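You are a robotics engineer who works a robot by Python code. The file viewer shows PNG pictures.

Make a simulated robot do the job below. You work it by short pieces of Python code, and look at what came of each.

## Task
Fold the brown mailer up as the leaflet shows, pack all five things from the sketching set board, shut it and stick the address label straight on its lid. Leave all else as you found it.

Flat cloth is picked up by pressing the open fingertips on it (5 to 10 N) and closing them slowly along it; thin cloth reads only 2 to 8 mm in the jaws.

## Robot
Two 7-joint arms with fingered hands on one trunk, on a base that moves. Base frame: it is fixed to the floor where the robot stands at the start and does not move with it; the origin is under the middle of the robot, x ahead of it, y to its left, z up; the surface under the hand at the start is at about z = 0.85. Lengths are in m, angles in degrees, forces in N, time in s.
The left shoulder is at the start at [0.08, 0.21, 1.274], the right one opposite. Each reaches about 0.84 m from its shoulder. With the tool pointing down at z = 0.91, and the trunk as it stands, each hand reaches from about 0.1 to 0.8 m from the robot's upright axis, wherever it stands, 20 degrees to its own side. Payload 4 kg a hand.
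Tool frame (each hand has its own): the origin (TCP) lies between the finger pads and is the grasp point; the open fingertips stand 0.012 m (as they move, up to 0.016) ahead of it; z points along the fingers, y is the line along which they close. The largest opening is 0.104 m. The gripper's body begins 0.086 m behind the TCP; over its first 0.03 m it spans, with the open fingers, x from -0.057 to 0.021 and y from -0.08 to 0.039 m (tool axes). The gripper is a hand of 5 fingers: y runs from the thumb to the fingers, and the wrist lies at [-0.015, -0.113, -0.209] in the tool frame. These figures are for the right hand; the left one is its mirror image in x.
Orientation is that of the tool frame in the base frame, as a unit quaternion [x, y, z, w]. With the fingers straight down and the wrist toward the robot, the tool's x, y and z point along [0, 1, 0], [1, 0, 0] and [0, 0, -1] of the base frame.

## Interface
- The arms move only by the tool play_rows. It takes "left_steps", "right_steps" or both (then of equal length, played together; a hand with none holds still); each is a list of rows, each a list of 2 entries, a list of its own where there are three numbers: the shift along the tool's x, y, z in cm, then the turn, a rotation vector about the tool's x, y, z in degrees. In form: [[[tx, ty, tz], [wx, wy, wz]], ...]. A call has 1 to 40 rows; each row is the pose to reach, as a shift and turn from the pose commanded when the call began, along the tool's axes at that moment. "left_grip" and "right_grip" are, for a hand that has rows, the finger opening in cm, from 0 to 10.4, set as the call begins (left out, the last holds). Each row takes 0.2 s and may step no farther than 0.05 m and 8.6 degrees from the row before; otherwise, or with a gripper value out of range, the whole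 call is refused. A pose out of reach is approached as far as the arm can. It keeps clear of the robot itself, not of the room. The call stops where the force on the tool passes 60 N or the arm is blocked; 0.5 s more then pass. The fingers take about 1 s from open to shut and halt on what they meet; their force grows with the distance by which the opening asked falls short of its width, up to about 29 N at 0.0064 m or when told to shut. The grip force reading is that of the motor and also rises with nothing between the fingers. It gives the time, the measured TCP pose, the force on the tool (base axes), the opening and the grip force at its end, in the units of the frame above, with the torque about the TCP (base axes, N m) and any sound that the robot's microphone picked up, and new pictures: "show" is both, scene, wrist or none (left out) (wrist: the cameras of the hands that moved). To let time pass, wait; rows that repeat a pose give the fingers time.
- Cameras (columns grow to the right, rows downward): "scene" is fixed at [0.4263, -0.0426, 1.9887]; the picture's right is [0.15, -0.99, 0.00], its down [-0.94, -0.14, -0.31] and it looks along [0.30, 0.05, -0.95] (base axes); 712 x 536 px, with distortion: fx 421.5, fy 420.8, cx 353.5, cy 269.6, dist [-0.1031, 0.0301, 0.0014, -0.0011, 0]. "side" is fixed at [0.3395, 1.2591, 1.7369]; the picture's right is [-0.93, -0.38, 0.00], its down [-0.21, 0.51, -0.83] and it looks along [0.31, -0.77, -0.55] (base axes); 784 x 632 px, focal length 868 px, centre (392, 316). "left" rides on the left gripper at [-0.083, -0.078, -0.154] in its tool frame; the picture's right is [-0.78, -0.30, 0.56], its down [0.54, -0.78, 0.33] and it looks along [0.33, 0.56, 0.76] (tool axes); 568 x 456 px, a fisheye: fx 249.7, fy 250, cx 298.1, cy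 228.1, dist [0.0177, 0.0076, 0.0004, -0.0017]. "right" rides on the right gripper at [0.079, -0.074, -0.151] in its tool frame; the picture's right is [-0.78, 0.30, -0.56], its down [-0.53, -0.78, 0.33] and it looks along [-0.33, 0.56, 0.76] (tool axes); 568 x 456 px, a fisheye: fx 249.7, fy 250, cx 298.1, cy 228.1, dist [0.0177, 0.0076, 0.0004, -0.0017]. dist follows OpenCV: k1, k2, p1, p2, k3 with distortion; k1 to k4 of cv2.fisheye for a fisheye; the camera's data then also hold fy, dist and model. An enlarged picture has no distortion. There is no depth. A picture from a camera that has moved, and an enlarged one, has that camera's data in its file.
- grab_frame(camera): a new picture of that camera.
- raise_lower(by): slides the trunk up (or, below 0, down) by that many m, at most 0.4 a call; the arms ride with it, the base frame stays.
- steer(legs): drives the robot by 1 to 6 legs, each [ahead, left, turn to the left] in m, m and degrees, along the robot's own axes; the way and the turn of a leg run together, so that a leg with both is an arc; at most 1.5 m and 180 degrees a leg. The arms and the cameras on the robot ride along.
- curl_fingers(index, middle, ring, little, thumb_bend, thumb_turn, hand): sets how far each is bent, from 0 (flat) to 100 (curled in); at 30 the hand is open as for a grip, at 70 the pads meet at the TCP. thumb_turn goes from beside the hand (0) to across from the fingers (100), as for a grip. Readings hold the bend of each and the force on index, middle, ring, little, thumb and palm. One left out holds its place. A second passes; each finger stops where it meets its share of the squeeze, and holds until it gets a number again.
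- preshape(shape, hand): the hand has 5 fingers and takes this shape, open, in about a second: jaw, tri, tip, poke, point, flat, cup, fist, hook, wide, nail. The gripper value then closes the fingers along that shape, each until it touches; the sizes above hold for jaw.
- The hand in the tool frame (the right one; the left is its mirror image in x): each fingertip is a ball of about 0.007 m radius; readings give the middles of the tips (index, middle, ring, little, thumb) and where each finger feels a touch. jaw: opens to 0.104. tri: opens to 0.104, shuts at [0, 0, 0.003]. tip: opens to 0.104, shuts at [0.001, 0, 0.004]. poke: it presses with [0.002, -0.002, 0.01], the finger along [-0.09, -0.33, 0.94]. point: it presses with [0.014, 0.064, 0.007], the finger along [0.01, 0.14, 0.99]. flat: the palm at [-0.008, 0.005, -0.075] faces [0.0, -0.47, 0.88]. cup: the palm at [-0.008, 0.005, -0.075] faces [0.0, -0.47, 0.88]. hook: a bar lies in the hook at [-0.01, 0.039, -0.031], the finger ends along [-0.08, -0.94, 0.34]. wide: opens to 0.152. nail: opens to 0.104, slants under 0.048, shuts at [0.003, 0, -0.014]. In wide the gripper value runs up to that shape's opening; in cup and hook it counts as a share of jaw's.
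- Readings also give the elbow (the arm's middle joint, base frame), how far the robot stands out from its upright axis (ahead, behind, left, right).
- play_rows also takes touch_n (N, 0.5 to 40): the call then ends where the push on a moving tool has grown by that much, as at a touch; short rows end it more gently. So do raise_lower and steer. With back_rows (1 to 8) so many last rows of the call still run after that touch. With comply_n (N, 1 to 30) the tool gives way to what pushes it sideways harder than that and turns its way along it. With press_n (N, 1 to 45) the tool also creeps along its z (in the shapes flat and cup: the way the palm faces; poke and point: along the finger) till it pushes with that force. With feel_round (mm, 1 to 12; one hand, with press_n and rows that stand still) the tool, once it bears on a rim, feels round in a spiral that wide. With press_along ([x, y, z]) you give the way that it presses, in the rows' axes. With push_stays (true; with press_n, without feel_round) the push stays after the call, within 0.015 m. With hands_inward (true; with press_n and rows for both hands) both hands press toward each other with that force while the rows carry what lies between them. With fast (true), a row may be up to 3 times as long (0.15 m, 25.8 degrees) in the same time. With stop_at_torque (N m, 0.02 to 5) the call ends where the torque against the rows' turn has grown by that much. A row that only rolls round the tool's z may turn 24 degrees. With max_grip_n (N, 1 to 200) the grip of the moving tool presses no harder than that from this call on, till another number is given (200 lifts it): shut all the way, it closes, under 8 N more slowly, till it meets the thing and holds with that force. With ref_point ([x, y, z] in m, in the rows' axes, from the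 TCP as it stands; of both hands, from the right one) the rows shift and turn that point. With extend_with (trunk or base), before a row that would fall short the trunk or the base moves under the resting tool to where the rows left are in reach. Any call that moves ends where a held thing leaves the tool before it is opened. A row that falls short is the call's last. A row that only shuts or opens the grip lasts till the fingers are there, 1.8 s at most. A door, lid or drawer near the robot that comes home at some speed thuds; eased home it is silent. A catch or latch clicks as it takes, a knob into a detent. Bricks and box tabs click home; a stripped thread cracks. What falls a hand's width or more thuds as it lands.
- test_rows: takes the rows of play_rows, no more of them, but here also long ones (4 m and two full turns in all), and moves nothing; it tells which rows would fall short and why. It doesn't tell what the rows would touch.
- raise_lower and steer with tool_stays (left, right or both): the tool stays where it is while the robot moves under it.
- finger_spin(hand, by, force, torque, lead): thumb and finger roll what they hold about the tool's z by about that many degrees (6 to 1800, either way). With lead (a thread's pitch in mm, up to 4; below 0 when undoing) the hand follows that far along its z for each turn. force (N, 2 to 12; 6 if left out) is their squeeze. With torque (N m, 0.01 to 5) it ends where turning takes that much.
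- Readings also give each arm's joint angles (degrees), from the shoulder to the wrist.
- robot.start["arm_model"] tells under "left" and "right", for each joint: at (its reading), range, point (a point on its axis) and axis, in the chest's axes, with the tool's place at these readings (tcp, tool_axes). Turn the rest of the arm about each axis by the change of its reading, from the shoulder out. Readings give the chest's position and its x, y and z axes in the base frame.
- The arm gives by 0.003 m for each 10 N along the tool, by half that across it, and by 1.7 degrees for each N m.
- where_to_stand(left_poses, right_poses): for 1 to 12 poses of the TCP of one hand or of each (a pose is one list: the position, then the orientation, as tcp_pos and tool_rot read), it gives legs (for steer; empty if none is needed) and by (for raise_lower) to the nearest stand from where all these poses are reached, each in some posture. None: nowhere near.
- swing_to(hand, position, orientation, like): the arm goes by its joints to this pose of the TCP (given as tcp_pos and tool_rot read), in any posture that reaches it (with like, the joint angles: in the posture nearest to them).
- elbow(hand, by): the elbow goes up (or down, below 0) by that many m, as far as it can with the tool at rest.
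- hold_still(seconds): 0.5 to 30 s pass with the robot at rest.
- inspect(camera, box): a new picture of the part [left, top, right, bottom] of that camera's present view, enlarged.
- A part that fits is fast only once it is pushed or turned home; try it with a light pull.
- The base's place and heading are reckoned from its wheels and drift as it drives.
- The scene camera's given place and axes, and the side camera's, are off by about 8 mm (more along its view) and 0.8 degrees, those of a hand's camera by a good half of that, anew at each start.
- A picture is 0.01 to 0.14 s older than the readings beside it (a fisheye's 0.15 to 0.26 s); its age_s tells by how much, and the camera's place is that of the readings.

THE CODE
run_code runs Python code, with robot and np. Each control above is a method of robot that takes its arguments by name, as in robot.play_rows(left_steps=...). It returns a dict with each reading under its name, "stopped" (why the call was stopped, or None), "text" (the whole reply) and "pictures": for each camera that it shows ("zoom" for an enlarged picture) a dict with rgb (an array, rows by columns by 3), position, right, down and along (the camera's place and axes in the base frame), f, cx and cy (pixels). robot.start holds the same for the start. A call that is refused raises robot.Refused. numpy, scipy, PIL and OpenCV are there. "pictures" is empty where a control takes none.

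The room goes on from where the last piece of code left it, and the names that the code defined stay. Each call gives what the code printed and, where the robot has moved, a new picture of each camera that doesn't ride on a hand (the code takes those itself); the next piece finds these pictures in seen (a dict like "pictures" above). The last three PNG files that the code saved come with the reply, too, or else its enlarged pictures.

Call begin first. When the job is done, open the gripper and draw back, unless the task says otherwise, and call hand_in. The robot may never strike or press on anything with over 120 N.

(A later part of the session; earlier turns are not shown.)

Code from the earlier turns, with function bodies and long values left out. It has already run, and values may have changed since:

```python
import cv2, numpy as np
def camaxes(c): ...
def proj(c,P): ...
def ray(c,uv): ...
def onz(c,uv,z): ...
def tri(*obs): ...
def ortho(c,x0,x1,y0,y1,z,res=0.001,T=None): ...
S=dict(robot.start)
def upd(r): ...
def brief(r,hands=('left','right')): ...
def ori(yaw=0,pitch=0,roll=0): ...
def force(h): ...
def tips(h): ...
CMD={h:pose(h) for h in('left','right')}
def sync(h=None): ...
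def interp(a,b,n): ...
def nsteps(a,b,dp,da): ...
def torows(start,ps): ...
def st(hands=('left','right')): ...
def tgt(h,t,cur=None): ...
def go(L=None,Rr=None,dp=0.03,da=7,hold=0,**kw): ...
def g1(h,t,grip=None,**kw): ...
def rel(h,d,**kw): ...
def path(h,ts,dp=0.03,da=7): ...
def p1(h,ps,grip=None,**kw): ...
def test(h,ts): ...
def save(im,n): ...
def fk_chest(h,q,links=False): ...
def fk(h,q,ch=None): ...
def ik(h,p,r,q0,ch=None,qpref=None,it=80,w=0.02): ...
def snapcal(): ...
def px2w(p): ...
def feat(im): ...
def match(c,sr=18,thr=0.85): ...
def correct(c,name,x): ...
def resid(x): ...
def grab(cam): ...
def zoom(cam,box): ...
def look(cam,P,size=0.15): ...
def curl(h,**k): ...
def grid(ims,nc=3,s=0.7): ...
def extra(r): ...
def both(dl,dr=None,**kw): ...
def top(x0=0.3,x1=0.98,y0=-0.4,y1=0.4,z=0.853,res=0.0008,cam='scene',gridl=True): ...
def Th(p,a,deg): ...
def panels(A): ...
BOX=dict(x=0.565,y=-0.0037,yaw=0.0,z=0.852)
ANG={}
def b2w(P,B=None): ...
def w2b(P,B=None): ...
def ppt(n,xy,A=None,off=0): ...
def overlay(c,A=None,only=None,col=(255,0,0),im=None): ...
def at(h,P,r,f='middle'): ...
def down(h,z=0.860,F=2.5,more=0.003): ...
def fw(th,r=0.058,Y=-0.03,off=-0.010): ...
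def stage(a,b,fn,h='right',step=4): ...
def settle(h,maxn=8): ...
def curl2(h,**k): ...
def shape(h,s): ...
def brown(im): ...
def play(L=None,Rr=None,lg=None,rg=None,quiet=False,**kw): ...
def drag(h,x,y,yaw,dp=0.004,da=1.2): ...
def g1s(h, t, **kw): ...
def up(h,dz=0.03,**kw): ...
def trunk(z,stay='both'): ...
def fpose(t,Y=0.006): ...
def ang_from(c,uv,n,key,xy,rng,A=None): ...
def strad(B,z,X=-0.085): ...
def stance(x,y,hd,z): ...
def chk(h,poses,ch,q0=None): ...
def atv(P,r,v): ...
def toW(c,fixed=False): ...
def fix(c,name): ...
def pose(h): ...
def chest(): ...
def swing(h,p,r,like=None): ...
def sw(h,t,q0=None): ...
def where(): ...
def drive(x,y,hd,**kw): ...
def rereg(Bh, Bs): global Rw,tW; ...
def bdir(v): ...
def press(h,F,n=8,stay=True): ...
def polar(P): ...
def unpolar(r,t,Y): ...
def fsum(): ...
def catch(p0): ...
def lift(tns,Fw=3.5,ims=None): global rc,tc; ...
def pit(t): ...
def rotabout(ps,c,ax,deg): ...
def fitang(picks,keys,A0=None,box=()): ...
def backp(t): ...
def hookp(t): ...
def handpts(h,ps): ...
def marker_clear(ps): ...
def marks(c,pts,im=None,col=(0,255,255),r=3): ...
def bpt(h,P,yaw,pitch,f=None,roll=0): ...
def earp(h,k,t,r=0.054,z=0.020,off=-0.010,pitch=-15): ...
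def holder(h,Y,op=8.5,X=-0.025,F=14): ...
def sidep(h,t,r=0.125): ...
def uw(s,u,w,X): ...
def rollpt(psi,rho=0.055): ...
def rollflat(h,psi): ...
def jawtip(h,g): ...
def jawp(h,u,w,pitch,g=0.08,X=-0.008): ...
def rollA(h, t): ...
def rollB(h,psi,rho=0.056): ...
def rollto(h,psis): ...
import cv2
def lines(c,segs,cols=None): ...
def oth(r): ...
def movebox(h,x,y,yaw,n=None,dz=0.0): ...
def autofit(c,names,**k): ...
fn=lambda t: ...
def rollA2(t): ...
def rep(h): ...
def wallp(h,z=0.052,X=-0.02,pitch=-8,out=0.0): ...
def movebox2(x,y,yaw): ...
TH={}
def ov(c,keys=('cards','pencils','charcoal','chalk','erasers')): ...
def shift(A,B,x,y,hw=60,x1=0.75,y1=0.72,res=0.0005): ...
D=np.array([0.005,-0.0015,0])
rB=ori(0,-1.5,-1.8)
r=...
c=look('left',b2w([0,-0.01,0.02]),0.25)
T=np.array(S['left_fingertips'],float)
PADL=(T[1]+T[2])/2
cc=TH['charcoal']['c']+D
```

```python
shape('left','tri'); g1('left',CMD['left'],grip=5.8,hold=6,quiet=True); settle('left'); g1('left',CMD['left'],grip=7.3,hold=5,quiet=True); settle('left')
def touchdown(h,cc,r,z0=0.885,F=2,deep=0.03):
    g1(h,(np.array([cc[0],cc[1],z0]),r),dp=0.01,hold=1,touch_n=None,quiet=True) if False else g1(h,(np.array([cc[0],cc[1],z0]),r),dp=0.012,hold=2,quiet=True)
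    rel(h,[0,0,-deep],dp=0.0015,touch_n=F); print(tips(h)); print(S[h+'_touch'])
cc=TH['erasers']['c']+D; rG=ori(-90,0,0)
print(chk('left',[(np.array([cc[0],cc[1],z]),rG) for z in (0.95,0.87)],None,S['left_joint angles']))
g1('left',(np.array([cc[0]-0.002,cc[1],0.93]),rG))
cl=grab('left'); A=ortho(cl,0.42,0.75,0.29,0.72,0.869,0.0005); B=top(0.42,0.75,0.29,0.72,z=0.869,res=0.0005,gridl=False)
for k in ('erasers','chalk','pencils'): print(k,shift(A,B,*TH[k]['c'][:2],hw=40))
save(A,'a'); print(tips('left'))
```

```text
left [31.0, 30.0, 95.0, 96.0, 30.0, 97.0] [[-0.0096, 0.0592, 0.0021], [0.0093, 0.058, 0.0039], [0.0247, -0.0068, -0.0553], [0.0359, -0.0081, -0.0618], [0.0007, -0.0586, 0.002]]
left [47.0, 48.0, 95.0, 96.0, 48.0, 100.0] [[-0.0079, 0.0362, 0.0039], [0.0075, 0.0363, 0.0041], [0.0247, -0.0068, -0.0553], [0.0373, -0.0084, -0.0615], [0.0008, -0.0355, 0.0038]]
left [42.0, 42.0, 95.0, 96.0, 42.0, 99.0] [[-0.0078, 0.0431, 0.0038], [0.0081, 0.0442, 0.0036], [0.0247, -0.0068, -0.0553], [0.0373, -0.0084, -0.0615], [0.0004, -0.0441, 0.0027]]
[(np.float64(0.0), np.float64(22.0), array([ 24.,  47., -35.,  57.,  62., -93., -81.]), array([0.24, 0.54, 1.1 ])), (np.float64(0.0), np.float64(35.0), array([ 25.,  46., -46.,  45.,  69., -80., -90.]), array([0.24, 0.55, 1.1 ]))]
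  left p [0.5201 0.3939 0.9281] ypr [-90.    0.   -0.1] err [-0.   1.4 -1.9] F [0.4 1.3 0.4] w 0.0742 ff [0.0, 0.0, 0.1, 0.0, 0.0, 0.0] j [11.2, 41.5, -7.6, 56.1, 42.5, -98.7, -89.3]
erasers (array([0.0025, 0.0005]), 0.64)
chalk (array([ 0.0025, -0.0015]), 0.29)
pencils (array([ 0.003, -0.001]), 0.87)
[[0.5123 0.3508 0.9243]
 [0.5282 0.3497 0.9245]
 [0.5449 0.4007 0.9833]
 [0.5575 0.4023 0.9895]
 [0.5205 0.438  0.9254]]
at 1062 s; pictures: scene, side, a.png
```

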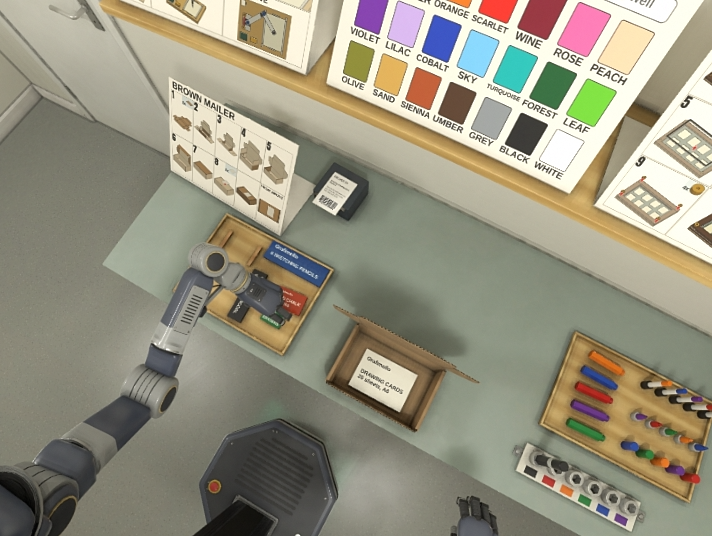

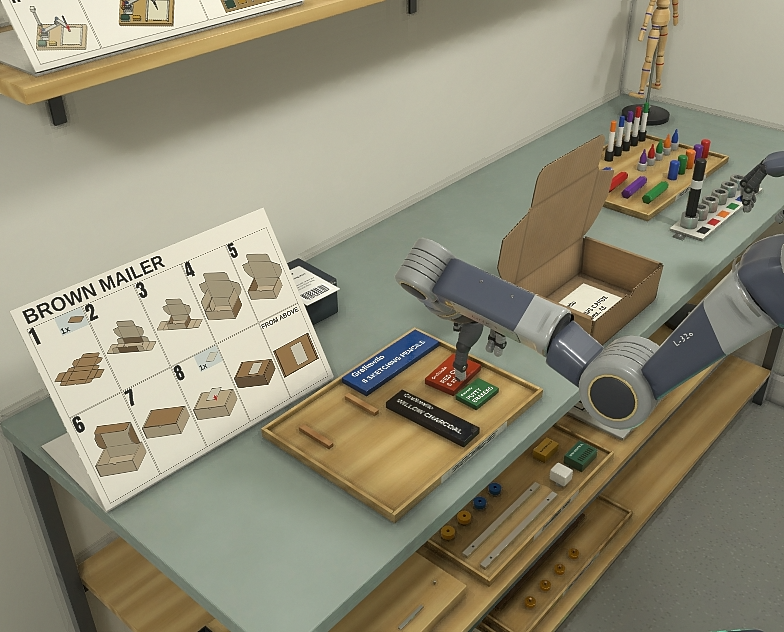

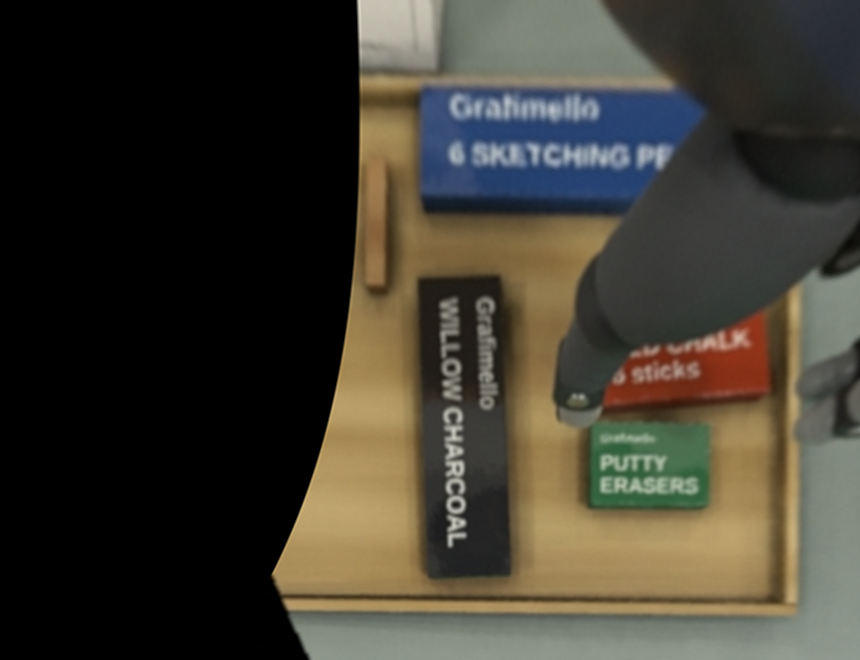

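```python
D=np.array([0.0035,-0.0005,0])
def pick(cc,r,w,h='left',F=8):
    g1(h,(np.array([cc[0],cc[1],0.882]),r),dp=0.01,hold=2,quiet=True)
    rel(h,[0,0,-0.02],dp=0.0015,touch_n=2,quiet=True); T=tips(h); print(T[[0,1,4]])
    if T[[0,1,4],2].min()>0.8685: print('too high'); return False
    rel(h,[0,0,0.0005],quiet=True)
    g1(h,CMD[h],grip=max(0,w*100-1.5),hold=10,max_grip_n=F); z0=pose(h)[0][2]
    g1(h,CMD[h][0]+[0,0,0.03],dp=0.005,hold=2); print(S[h+'_touch']); return z0
cc=TH['erasers']['c']+D
z0=pick(cc,rG,0.058); print(z0)
c=look('left',pose('left')[0],0.15); save(c,'a')
```

```text
>> stopped in row 10 (left hand): the force on the tool changed by as much as was asked; the commanded pose now lies on the row's line, as far along as the tool got
[[0.5138 0.3512 0.8664]
 [0.5306 0.3498 0.8661]
 [0.5216 0.4384 0.8673]]
  left p [0.5214 0.3942 0.8702] ypr [-89.8   0.1  -0.1] err [-0.1 -0.1 -0.4] F [ 0.1  0.8 -0.2] w 0.0545 ff [3.4, 4.5, 0.0, 0.0, 7.9, 0.0] j [11.0, 40.0, -7.8, 47.4, 41.9, -90.6, -95.6]
  left p [0.521  0.393  0.9007] ypr [-89.8   0.1  -0.1] err [-0.4 -1.3  0.1] F [0.7 0.  0.4] w 0.0545 ff [3.6, 4.4, 0.0, 0.0, 7.9, 0.0] j [11.2, 40.4, -7.6, 52.5, 42.0, -94.9, -92.2]
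[[-0.0083, 0.0291, 0.0039], [0.0089, 0.0289, 0.0045], None, None, [0.0003, -0.0311, 0.0032]]
0.8702
at 1072 s; pictures: scene, side, a.png
```

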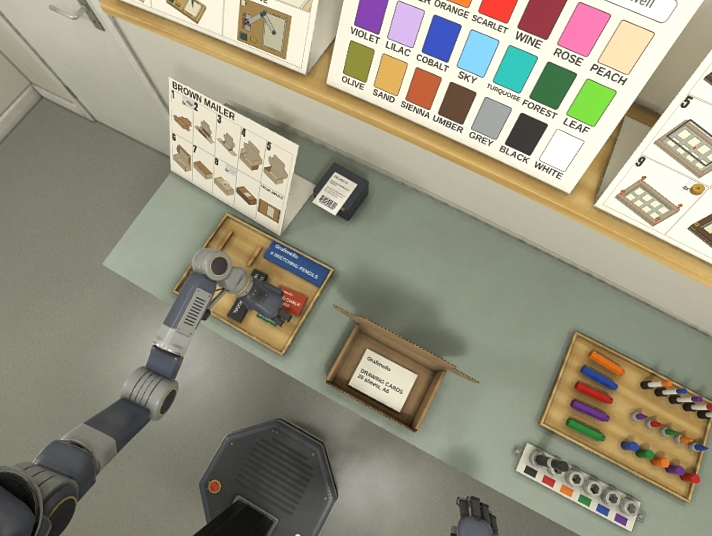

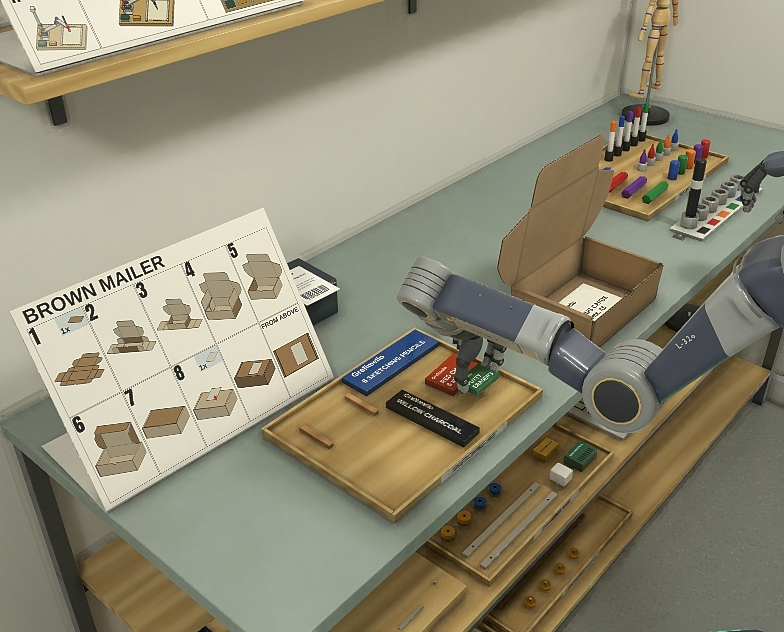

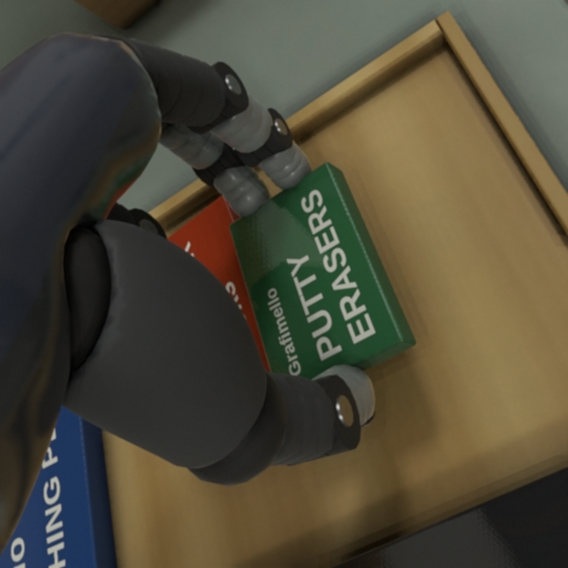

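```python
def place(X,Y,zexp,w,h='left',yaw=0):
    rB=ori(BOX['yaw']+yaw,0,0); P=b2w([X,Y,0])
    p=CMD[h][0]; g1(h,np.array([p[0],p[1],0.975]),dp=0.015,quiet=True)
    g1(h,(np.array([0.49,0.33,0.985]),rB),dp=0.02,quiet=True)
    g1(h,(np.array([0.495,P[1],0.98]),rB),dp=0.02,quiet=True)
    g1(h,(np.array([P[0],P[1],0.955]),rB),dp=0.01,quiet=True)
    r=g1(h,(np.array([P[0],P[1],zexp+0.008]),rB),dp=0.005,touch_n=4,quiet=True)
    if r['stopped'] and pose(h)[0][2]>zexp+0.012: st((h,)); return False
    r=g1(h,(np.array([P[0],P[1],zexp-0.008]),rB),dp=0.0015,touch_n=2)
    if abs(pose(h)[0][2]-zexp)>0.006: print('unexpected height'); return False
    g1s(h,CMD[h],grip=w*100+1.4,hold=6,quiet=True)
    up(h,0.97-CMD[h][0][2],dp=0.01); return True
ok=place(0.0,0.047,0.8725,0.058); print(ok)
c=look('left',b2w([0,0,0.02]),0.25); save(c,'a')
```

```text
>> stopped in row 8 (left hand): the force on the tool changed by as much as was asked; the commanded pose now lies on the row's line, as far along as the tool got
  left p [0.5139 0.1068 0.8736] ypr [-0.2  0.1  0.1] err [0. 0. 0.] F [-0.4  0.2 -0.2] w 0.0548 ff [3.3, 4.1, 0.0, 0.1, 7.6, 0.0] j [-36.0, 38.7, -15.8, 50.7, -20.0, -64.8, 55.6]
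True
at 1091 s; pictures: scene, side, a.png
```

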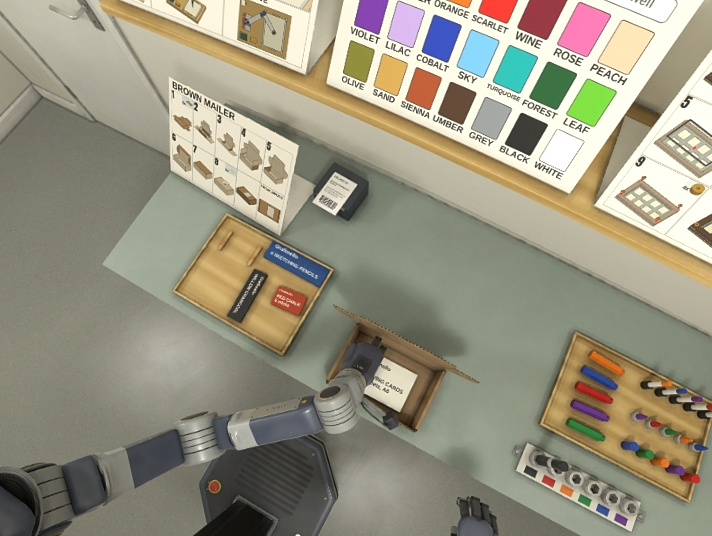

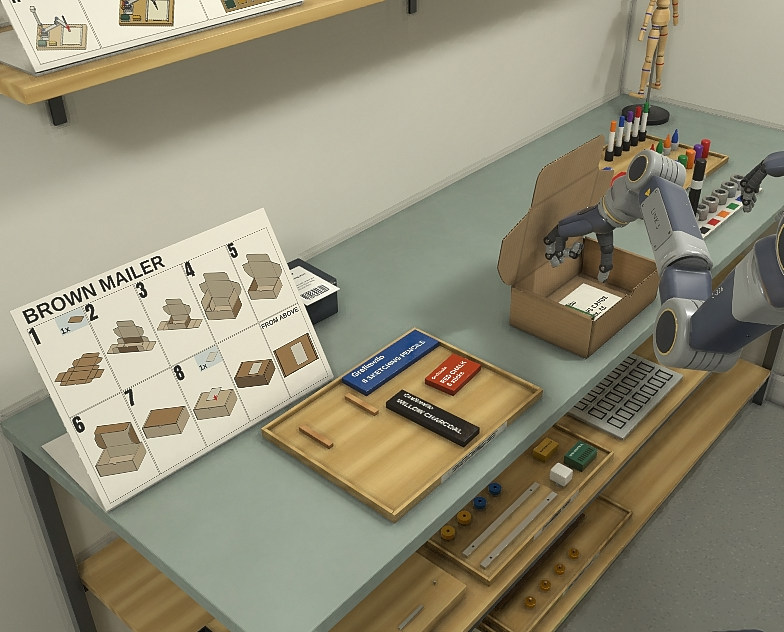

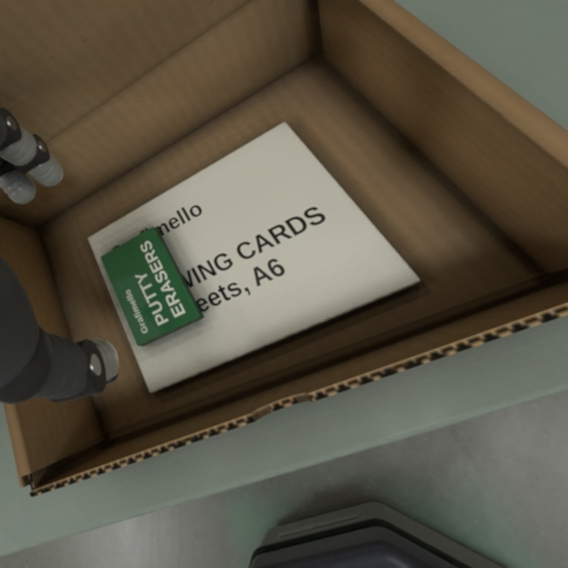

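```python
def toboard(cc,r,grip):
    g1('left',(np.array([0.49,CMD['left'][0][1]+0.01,0.98]),CMD['left'][1]),dp=0.02,quiet=True)
    g1('left',(np.array([0.49,0.32,0.98]),ori(0,0)),grip=grip,quiet=True)
    g1('left',(np.array([cc[0],cc[1],0.92]),r),dp=0.025,quiet=True)
cc=TH['chalk']['c']+D; rG=ori(7.4,0,0)
toboard(cc,rG,7.2)
z0=pick(cc,rG,0.057); print(z0)
if z0 and S['left_grip_width']>0.05:
    ok=place(0.0,-0.027,z0+0.003,0.057); print(ok)
c=look('left',b2w([0,0,0.02]),0.25); save(c,'a')
```

```text
>> stopped in row 10 (left hand): the force on the tool changed by as much as was asked; the commanded pose now lies on the row's line, as far along as the tool got
[[0.6244 0.3772 0.8662]
 [0.6223 0.3945 0.8662]
 [0.5374 0.3745 0.8678]]
  left p [0.5795 0.38   0.8699] ypr [ 7.4 -0.5 -0. ] err [-1.7 -0.  -0.9] F [-0.5  0.5  0. ] w 0.0505 ff [3.6, 4.2, 0.0, 0.0, 7.7, 0.0] j [-7.2, 25.8, -2.9, 68.5, -10.7, -59.5, 20.5]
  left p [0.5789 0.3791 0.9008] ypr [ 7.4 -0.5 -0. ] err [-2.2 -0.9  0. ] F [0.2 0.5 0.1] w 0.0504 ff [3.2, 4.3, 0.1, 0.0, 7.6, 0.0] j [-7.3, 26.9, -2.8, 72.9, -10.1, -64.8, 19.3]
[[-0.0091, 0.0273, 0.004], [0.0093, 0.0283, 0.0037], None, None, [0.0014, -0.0288, 0.0033]]
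0.8699
  >> stopped in row 8 (left hand): the force on the tool changed by as much as was asked; the commanded pose now lies on the row's line, as far along as the tool got
  left p [0.5141 0.0326 0.8731] ypr [ 0.2  0.2 -0.1] err [0. 0. 0.] F [ 0.8  0.2 -0.2] w 0.0502 ff [3.4, 4.4, 0.0, 0.1, 7.4, 0.0] j [-45.3, 52.2, -15.9, 28.2, -21.3, -59.8, 65.7]
True
at 1123 s; pictures: scene, side, a.png
```

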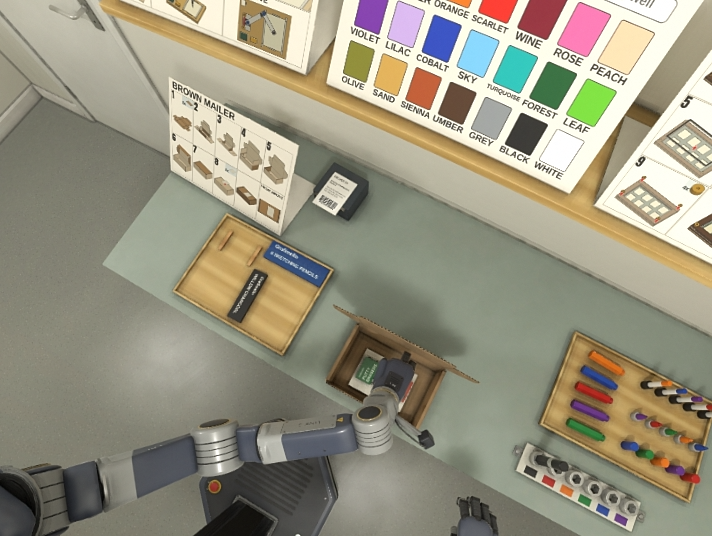

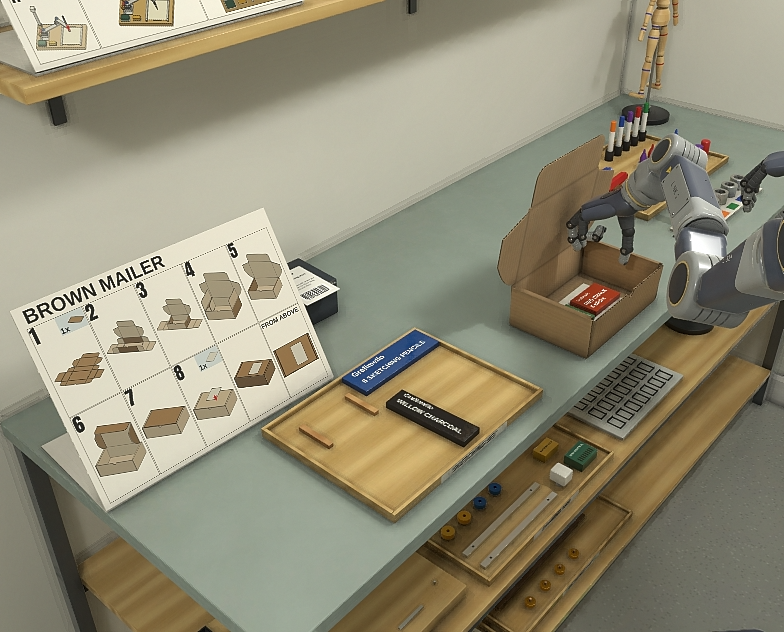

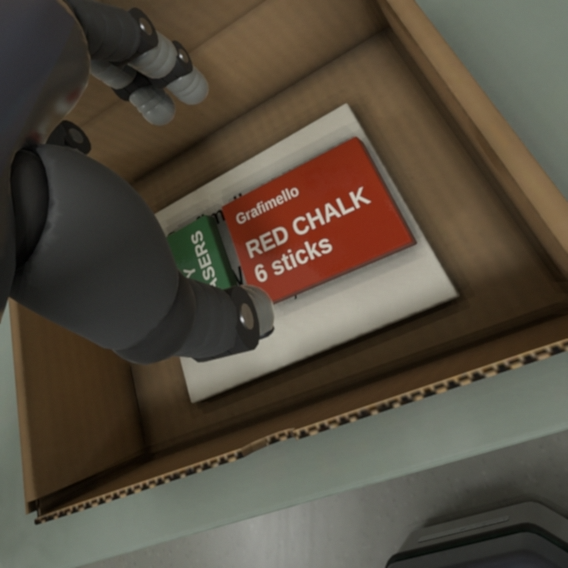

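```python
g1('left',(np.array([0.49,CMD['left'][0][1]+0.01,0.98]),CMD['left'][1]),dp=0.02,quiet=True)
g1('left',(np.array([0.49,0.36,0.97]),ori(0,8)),quiet=True)
shape('left','flat'); curl2('left',index=8,middle=8,ring=10,little=10)
MIDL=np.array(S['left_fingertips'][1],float)
cc=TH['pencils']['c']+D
g1('left',at('left',[cc[0]-0.003,cc[1],0.892],ori(0,12),MIDL),dp=0.015,quiet=True)
rel('left',[0,0,-0.022],dp=0.002,touch_n=2.5); print(tips('left')[1])
rel('left',[0,0,-0.001],quiet=True)
rel('left',[-0.029,0.004,0],dp=0.003,hold=2); print(tips('left')[1])
up('left',0.05,dp=0.008)
g1('left',(np.array([0.48,0.42,0.97]),ori(0,5)),quiet=True)
shape('left','jaw')
save(top(0.42,0.75,0.29,0.72,z=0.868,res=0.0005),'a')
```

```text
left [0.0, 0.0, 0.0, 0.0, 70.0, 0.0] [[-0.0121, 0.0962, -0.0244], [0.0099, 0.1068, -0.0202], [0.0326, 0.0983, -0.0238], [0.0546, 0.0755, -0.0353], [-0.0395, 0.0577, -0.0466]]
left [8.0, 0.0, 10.0, 6.0, 73.0, 6.0] [[-0.0102, 0.0876, -0.0152], [0.0112, 0.1054, -0.0187], [0.0309, 0.0869, -0.014], [0.0515, 0.0716, -0.0306], [-0.0399, 0.057, -0.0469]]
  >> stopped in row 8 (left hand): the force on the tool changed by as much as was asked; the commanded pose now lies on the row's line, as far along as the tool got
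  left p [0.5789 0.4049 0.8419] ypr [-0.2 12.5 -0. ] err [0. 0. 0.] F [-0.5 -0.4  2.6] w 0.0387 ff [0.0, 0.0, 2.5, 0.0, 0.0, 0.0] j [-3.3, 15.7, -0.9, 70.3, -5.4, -36.7, 7.3]
[0.6778 0.4159 0.883 ]
  left p [0.5494 0.4084 0.8426] ypr [-0.3 12.5  0.2] err [-0.5 -0.5  1.7] F [0.6 0.  2.5] w 0.039 ff [0.0, 0.0, 2.7, 0.1, 0.0, 0.0] j [-2.9, 10.0, -0.9, 76.9, -4.7, -37.4, 6.4]
[0.6483 0.419  0.8837]
left [30.0, 30.0, 30.0, 32.0, 33.0, 97.0] [[-0.0081, 0.0586, 0.0034], [0.0109, 0.0589, 0.0046], [0.0281, 0.0606, -0.0007], [0.0431, 0.0564, -0.019], [0.0002, -0.0594, 0.0015]]
at 1147 s; pictures: scene, side, a.png
```

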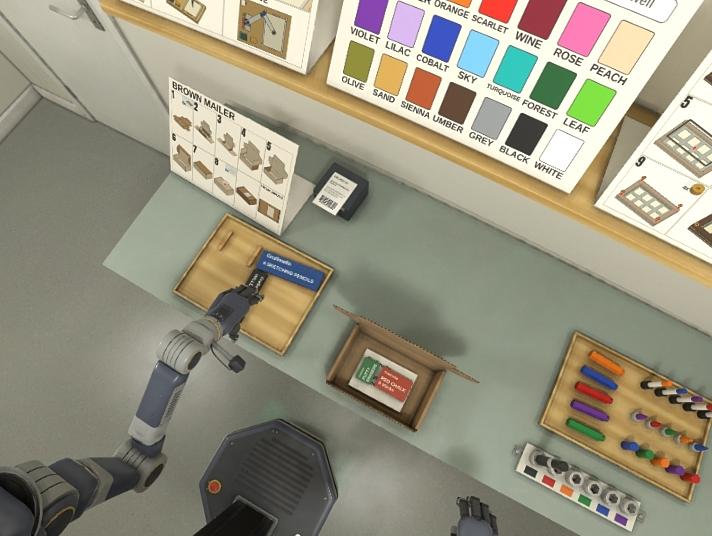

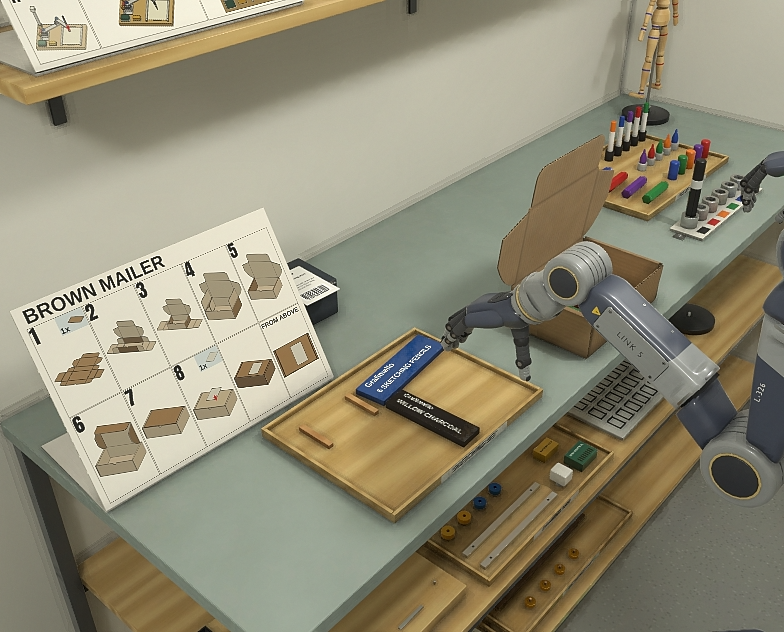

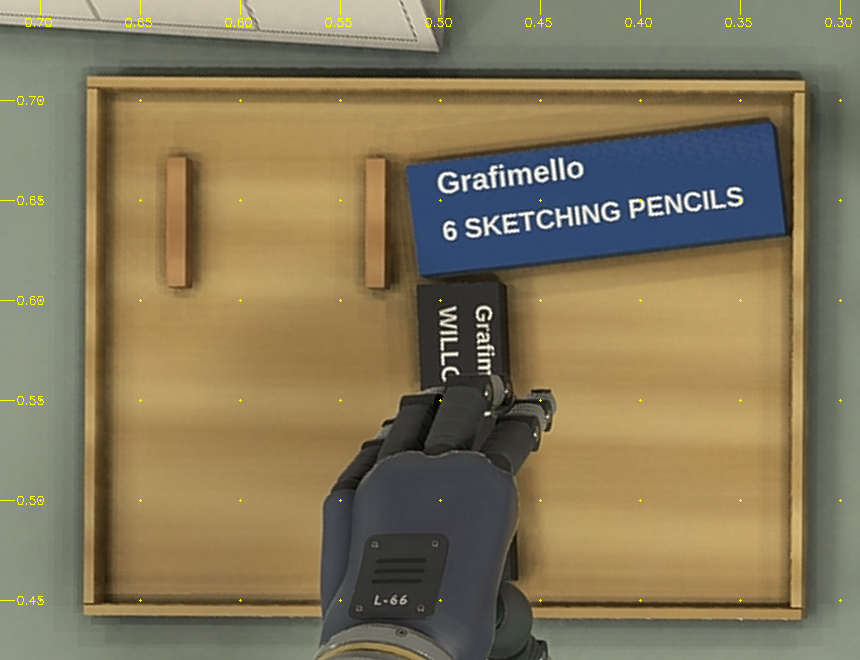

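```python
cc=np.array([0.6495,0.422,0])+D; rG=ori(7,0,-2)
g1('left',(np.array([cc[0],cc[1],0.92]),rG),grip=6.8,dp=0.02,hold=3,quiet=True)
z0=pick(cc,rG,0.055,F=9); print(z0)
c=look('side',pose('left')[0],0.25); save(c,'a')
```

```text
>> stopped in row 10 (left hand): the force on the tool changed by as much as was asked; the commanded pose now lies on the row's line, as far along as the tool got
[[0.6942 0.4214 0.8653]
 [0.6921 0.4378 0.8649]
 [0.6102 0.4174 0.8674]]
  left p [0.6528 0.4226 0.871 ] ypr [ 6.8 -0.4 -1.9] err [-0.   0.4  0.6] F [1.6 0.6 0.2] w 0.0508 ff [4.8, 2.9, 1.7, 0.0, 8.8, 0.0] j [-2.0, 39.7, 0.7, 47.8, -5.1, -51.0, 10.9]
  left p [0.6528 0.4233 0.9009] ypr [ 6.8 -0.5 -1.9] err [-0.1  1.1  0.5] F [-0.1 -0.1 -0.4] w 0.0499 ff [4.3, 2.5, 1.5, 0.1, 8.5, 0.0] j [-2.1, 40.2, 0.8, 52.7, -4.8, -56.4, 10.3]
[[-0.0055, 0.0266, 0.0029], [0.0101, 0.0269, 0.0043], [0.029, 0.0265, 0.0011], None, [-0.0001, -0.0286, 0.003]]
0.871
at 1158 s; pictures: scene, side, a.png
```

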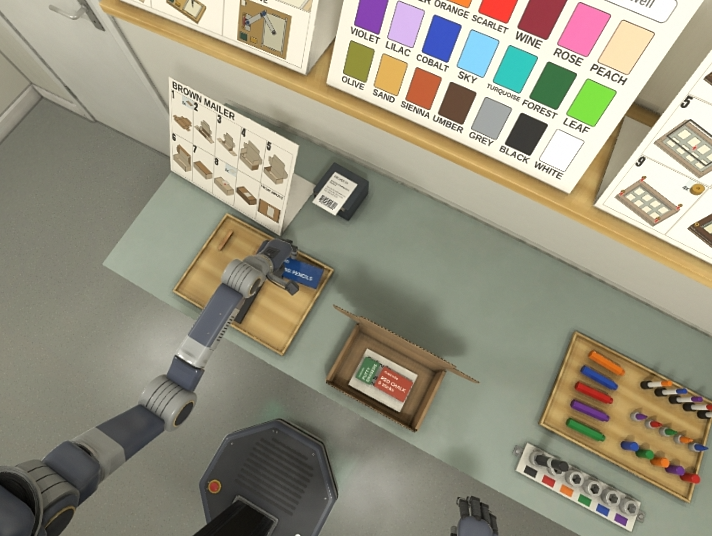

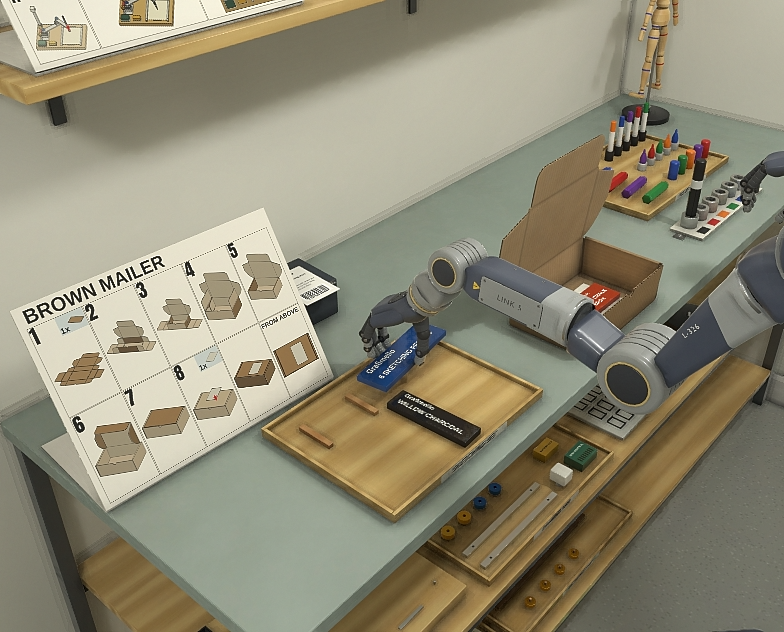

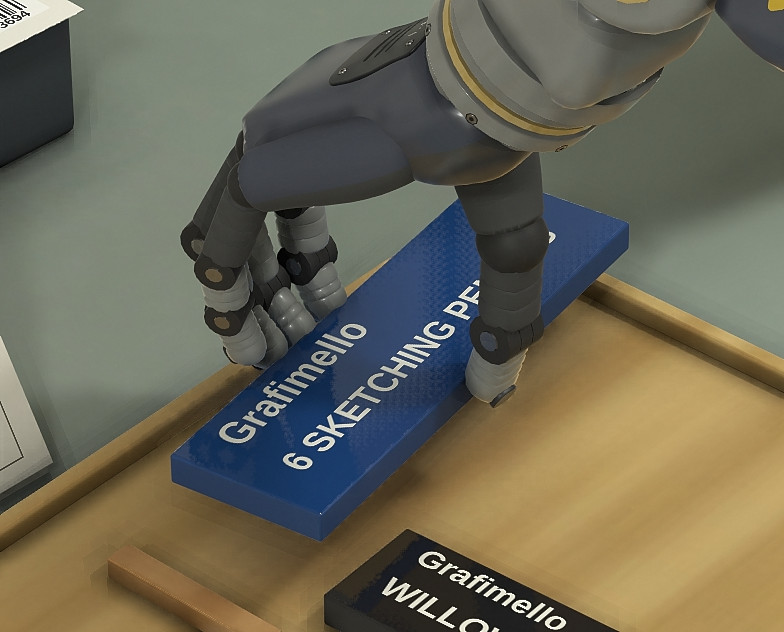

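```python
def place(X,Y,zexp,w,h='left',yaw=0,roll=0):
    rB=ori(BOX['yaw']+yaw,0,roll); P=b2w([X,Y,0])
    p=CMD[h][0]; g1(h,np.array([p[0],p[1],0.975]),dp=0.015,quiet=True)
    g1(h,(np.array([0.49,0.38,0.985]),rB),dp=0.02,quiet=True)
    g1(h,(np.array([0.495,P[1],0.98]),rB),dp=0.02,quiet=True)
    g1(h,(np.array([P[0],P[1],0.955]),rB),dp=0.01,quiet=True)
    r=g1(h,(np.array([P[0],P[1],zexp+0.008]),rB),dp=0.005,touch_n=4,quiet=True)
    if r['stopped'] and pose(h)[0][2]>zexp+0.012: st((h,)); return False
    r=g1(h,(np.array([P[0],P[1],zexp-0.008]),rB),dp=0.0015,touch_n=2)
    if abs(pose(h)[0][2]-zexp)>0.006: print('unexpected height'); return False
    g1s(h,CMD[h],grip=w*100+1.4,hold=6,quiet=True)
    up(h,0.97-CMD[h][0][2],dp=0.01); return True
ok=place(0.002,0.0,z0+0.003+0.012,0.055,roll=-2); print(ok)
c=look('left',b2w([0,0,0.02]),0.28); save(c,'a')
```

```text
!! resync left [ 2.2 -0.2  4.1] 0.5
  >> stopped in row 7 (left hand): the force on the tool changed by as much as was asked; the commanded pose now lies on the row's line, as far along as the tool got
  left p [0.5167 0.0607 0.8862] ypr [-0.2  0.  -2. ] err [0. 0. 0.] F [-0.2  0.5 -0.3] w 0.0499 ff [4.3, 2.8, 1.3, 0.0, 8.8, 0.1] j [-40.9, 45.4, -14.7, 42.0, -19.8, -63.1, 59.7]
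True
at 1177 s; pictures: scene, side, a.png
```

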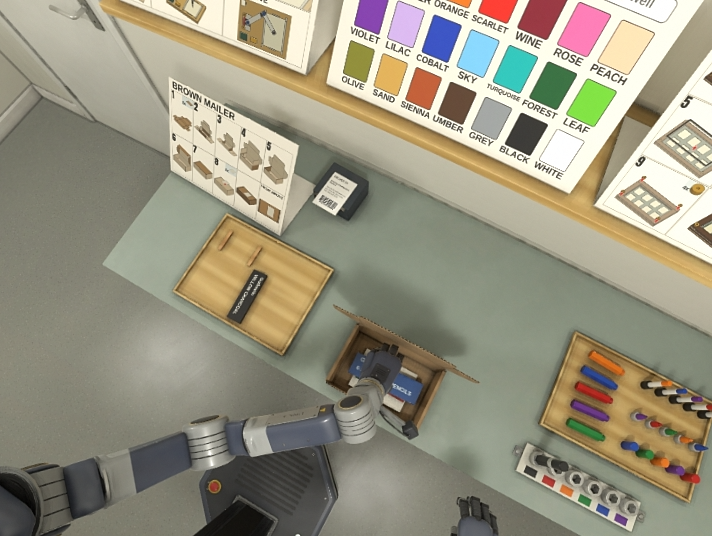

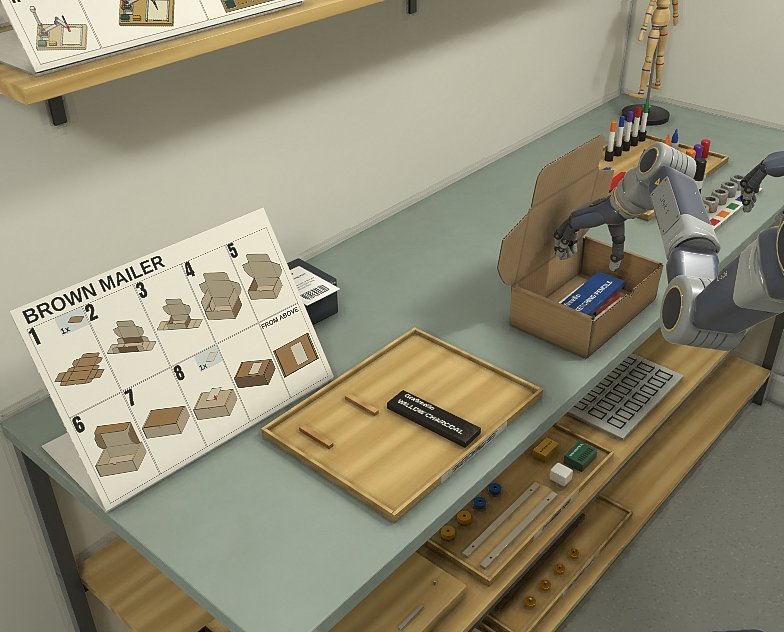

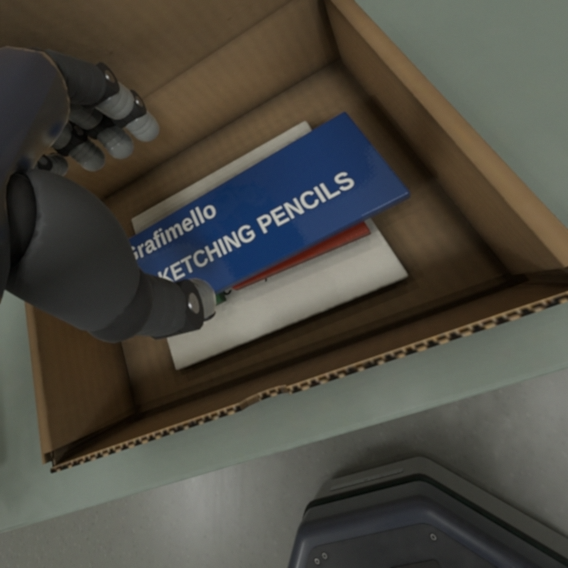

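```python
im=top(0.42,0.75,0.29,0.72,z=0.869,res=0.0005,gridl=False)
m=(im.astype(int).max(2)<85).astype(np.uint8); m=cv2.morphologyEx(m,cv2.MORPH_CLOSE,np.ones((15,15),np.uint8)); m=cv2.morphologyEx(m,cv2.MORPH_OPEN,np.ones((25,25),np.uint8))
cn=max(cv2.findContours(m,cv2.RETR_EXTERNAL,cv2.CHAIN_APPROX_NONE)[0],key=cv2.contourArea); rc=cv2.minAreaRect(cn); print(rc)
cc=np.array([0.75-rc[0][1]*0.0005,0.72-rc[0][0]*0.0005+0.0015,0])+D
ya=((-rc[2]+45)%90)-45; print(cc,ya)
assert abs(cc[0]-0.538)<0.01 and abs(cc[1]-0.485)<0.01 and abs(ya)<5
rG=ori(-90+ya,0,-2)
toboard(cc,rG,5.6)
z0=pick(cc,rG,0.041,F=9); print(z0)
if z0 and S['left_grip_width']>0.033:
    ok=place(0.002,0.0,z0+0.003+0.012+0.011,0.041,roll=-2); print(ok)
c=look('left',b2w([0,0,0.02]),0.28); save(c,'a')
```

```text
((469.4579162597656, 450.40545654296875), (338.90325927734375, 93.12345123291016), 87.79740142822266)
[0.5283 0.4863 0.    ] 2.2025985717773438
  >> stopped in row 10 (left hand): the force on the tool changed by as much as was asked; the commanded pose now lies on the row's line, as far along as the tool got
[[0.5231 0.4509 0.8661]
 [0.5398 0.4511 0.8658]
 [0.5264 0.5214 0.8672]]
  left p [0.528  0.4858 0.8704] ypr [-87.9   0.1  -1.7] err [ 0.   0.  -0.6] F [-0.6 -0.1  0.1] w 0.0372 ff [4.8, 2.3, 1.4, 0.1, 8.6, 0.0] j [19.1, 47.2, -4.0, 35.3, 38.4, -93.8, -105.1]
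  left p [0.5282 0.4852 0.9004] ypr [-87.9   0.   -1.7] err [ 0.2 -0.6 -0.6] F [ 0.7  0.1 -0.8] w 0.0372 ff [4.8, 2.3, 1.5, 0.0, 8.5, 0.0] j [19.2, 47.2, -3.8, 41.2, 38.6, -98.5, -101.6]
[[-0.0061, 0.0203, 0.0042], [0.0118, 0.0185, 0.0041], [0.0281, 0.0186, 0.0008], None, [0.0007, -0.0215, 0.0026]]
0.8704
  >> stopped in row 8 (left hand): the force on the tool changed by as much as was asked; the commanded pose now lies on the row's line, as far along as the tool got
  left p [0.5177 0.0602 0.8969] ypr [ 0.  -0.1 -1.7] err [0. 0. 0.] F [1.4 0.  0.4] w 0.0352 ff [4.5, 2.4, 1.2, 0.0, 8.2, 0.1] j [-40.8, 46.0, -14.3, 43.2, -19.5, -64.9, 58.7]
True
at 1212 s; pictures: scene, side, a.png
```

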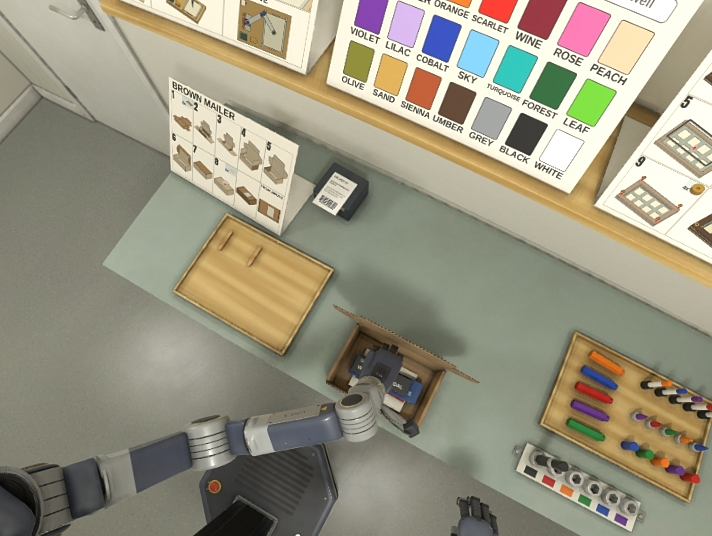

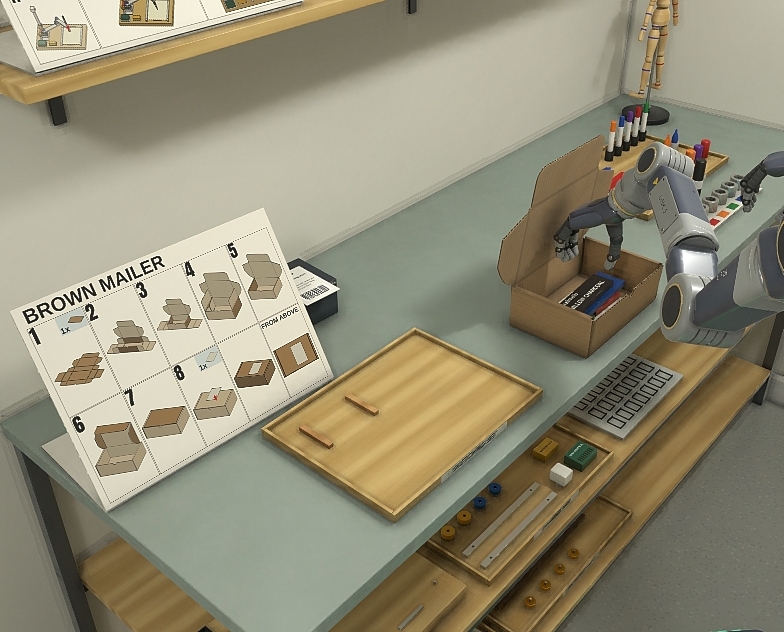

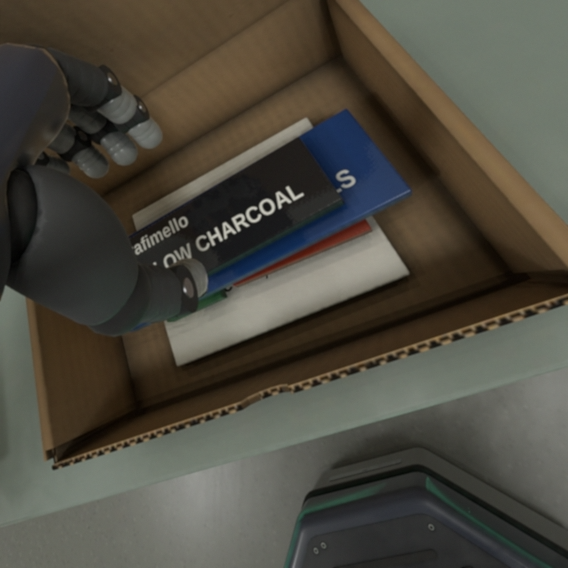

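```python
PN=panels(ANG)
for k in ('l','t','dL'): print(k,PN[k][1][:,:2].tolist())
g1('left',(np.array([0.42,0.16,1.02]),ori(-30,5)),quiet=True)
g1('left',(np.array([0.38,0.30,1.03]),ori(-40,10)),quiet=True)
drive(-0.02,0.06,0,tool_stays='both'); st()
c=look('side',b2w([0.04,0,0.15]),0.42); save(overlay(c,ANG),'a')
c=look('scene',b2w([0.02,0,0.1]),0.45); save(overlay(c,ANG),'b')
```

```text
l [[0.159, -0.1125], [0.313, -0.1125], [0.313, 0.1125], [0.159, 0.1125]]
t [[0.313, -0.108], [0.368, -0.108], [0.381, -0.102], [0.386, -0.09], [0.386, 0.09], [0.381, 0.102], [0.368, 0.108], [0.313, 0.108]]
dL [[0.162, 0.1125], [0.171, 0.135], [0.194, 0.16], [0.228, 0.181], [0.28500000000000003, 0.181], [0.308, 0.1125]]
at [-0.02   0.062 -0.524  1.318]
  left p [0.3805 0.3009 1.0273] ypr [-40.1  10.2  -0.6] err [0. 0. 0.] F [ 0.  -0.1  0.2] w 0.0551 ff [0.0, 0.0, 0.1, 0.0, 0.0, 0.0] j [16.7, 9.6, 17.8, 117.6, 44.1, -105.6, -53.5]
  right p [ 0.3189 -0.2002  1.0208] ypr [ 9.9  9.9 -0. ] err [0. 0. 0.] F [-0.4 -0.3 -0.3] w 0.0395 ff [0.0, 0.1, 0.0, 0.0, 0.0, 0.1] j [82.9, -19.9, -37.9, 136.4, 27.3, -93.4, -51.4]
at 1220 s; pictures: scene, side, a.png, b.png
```

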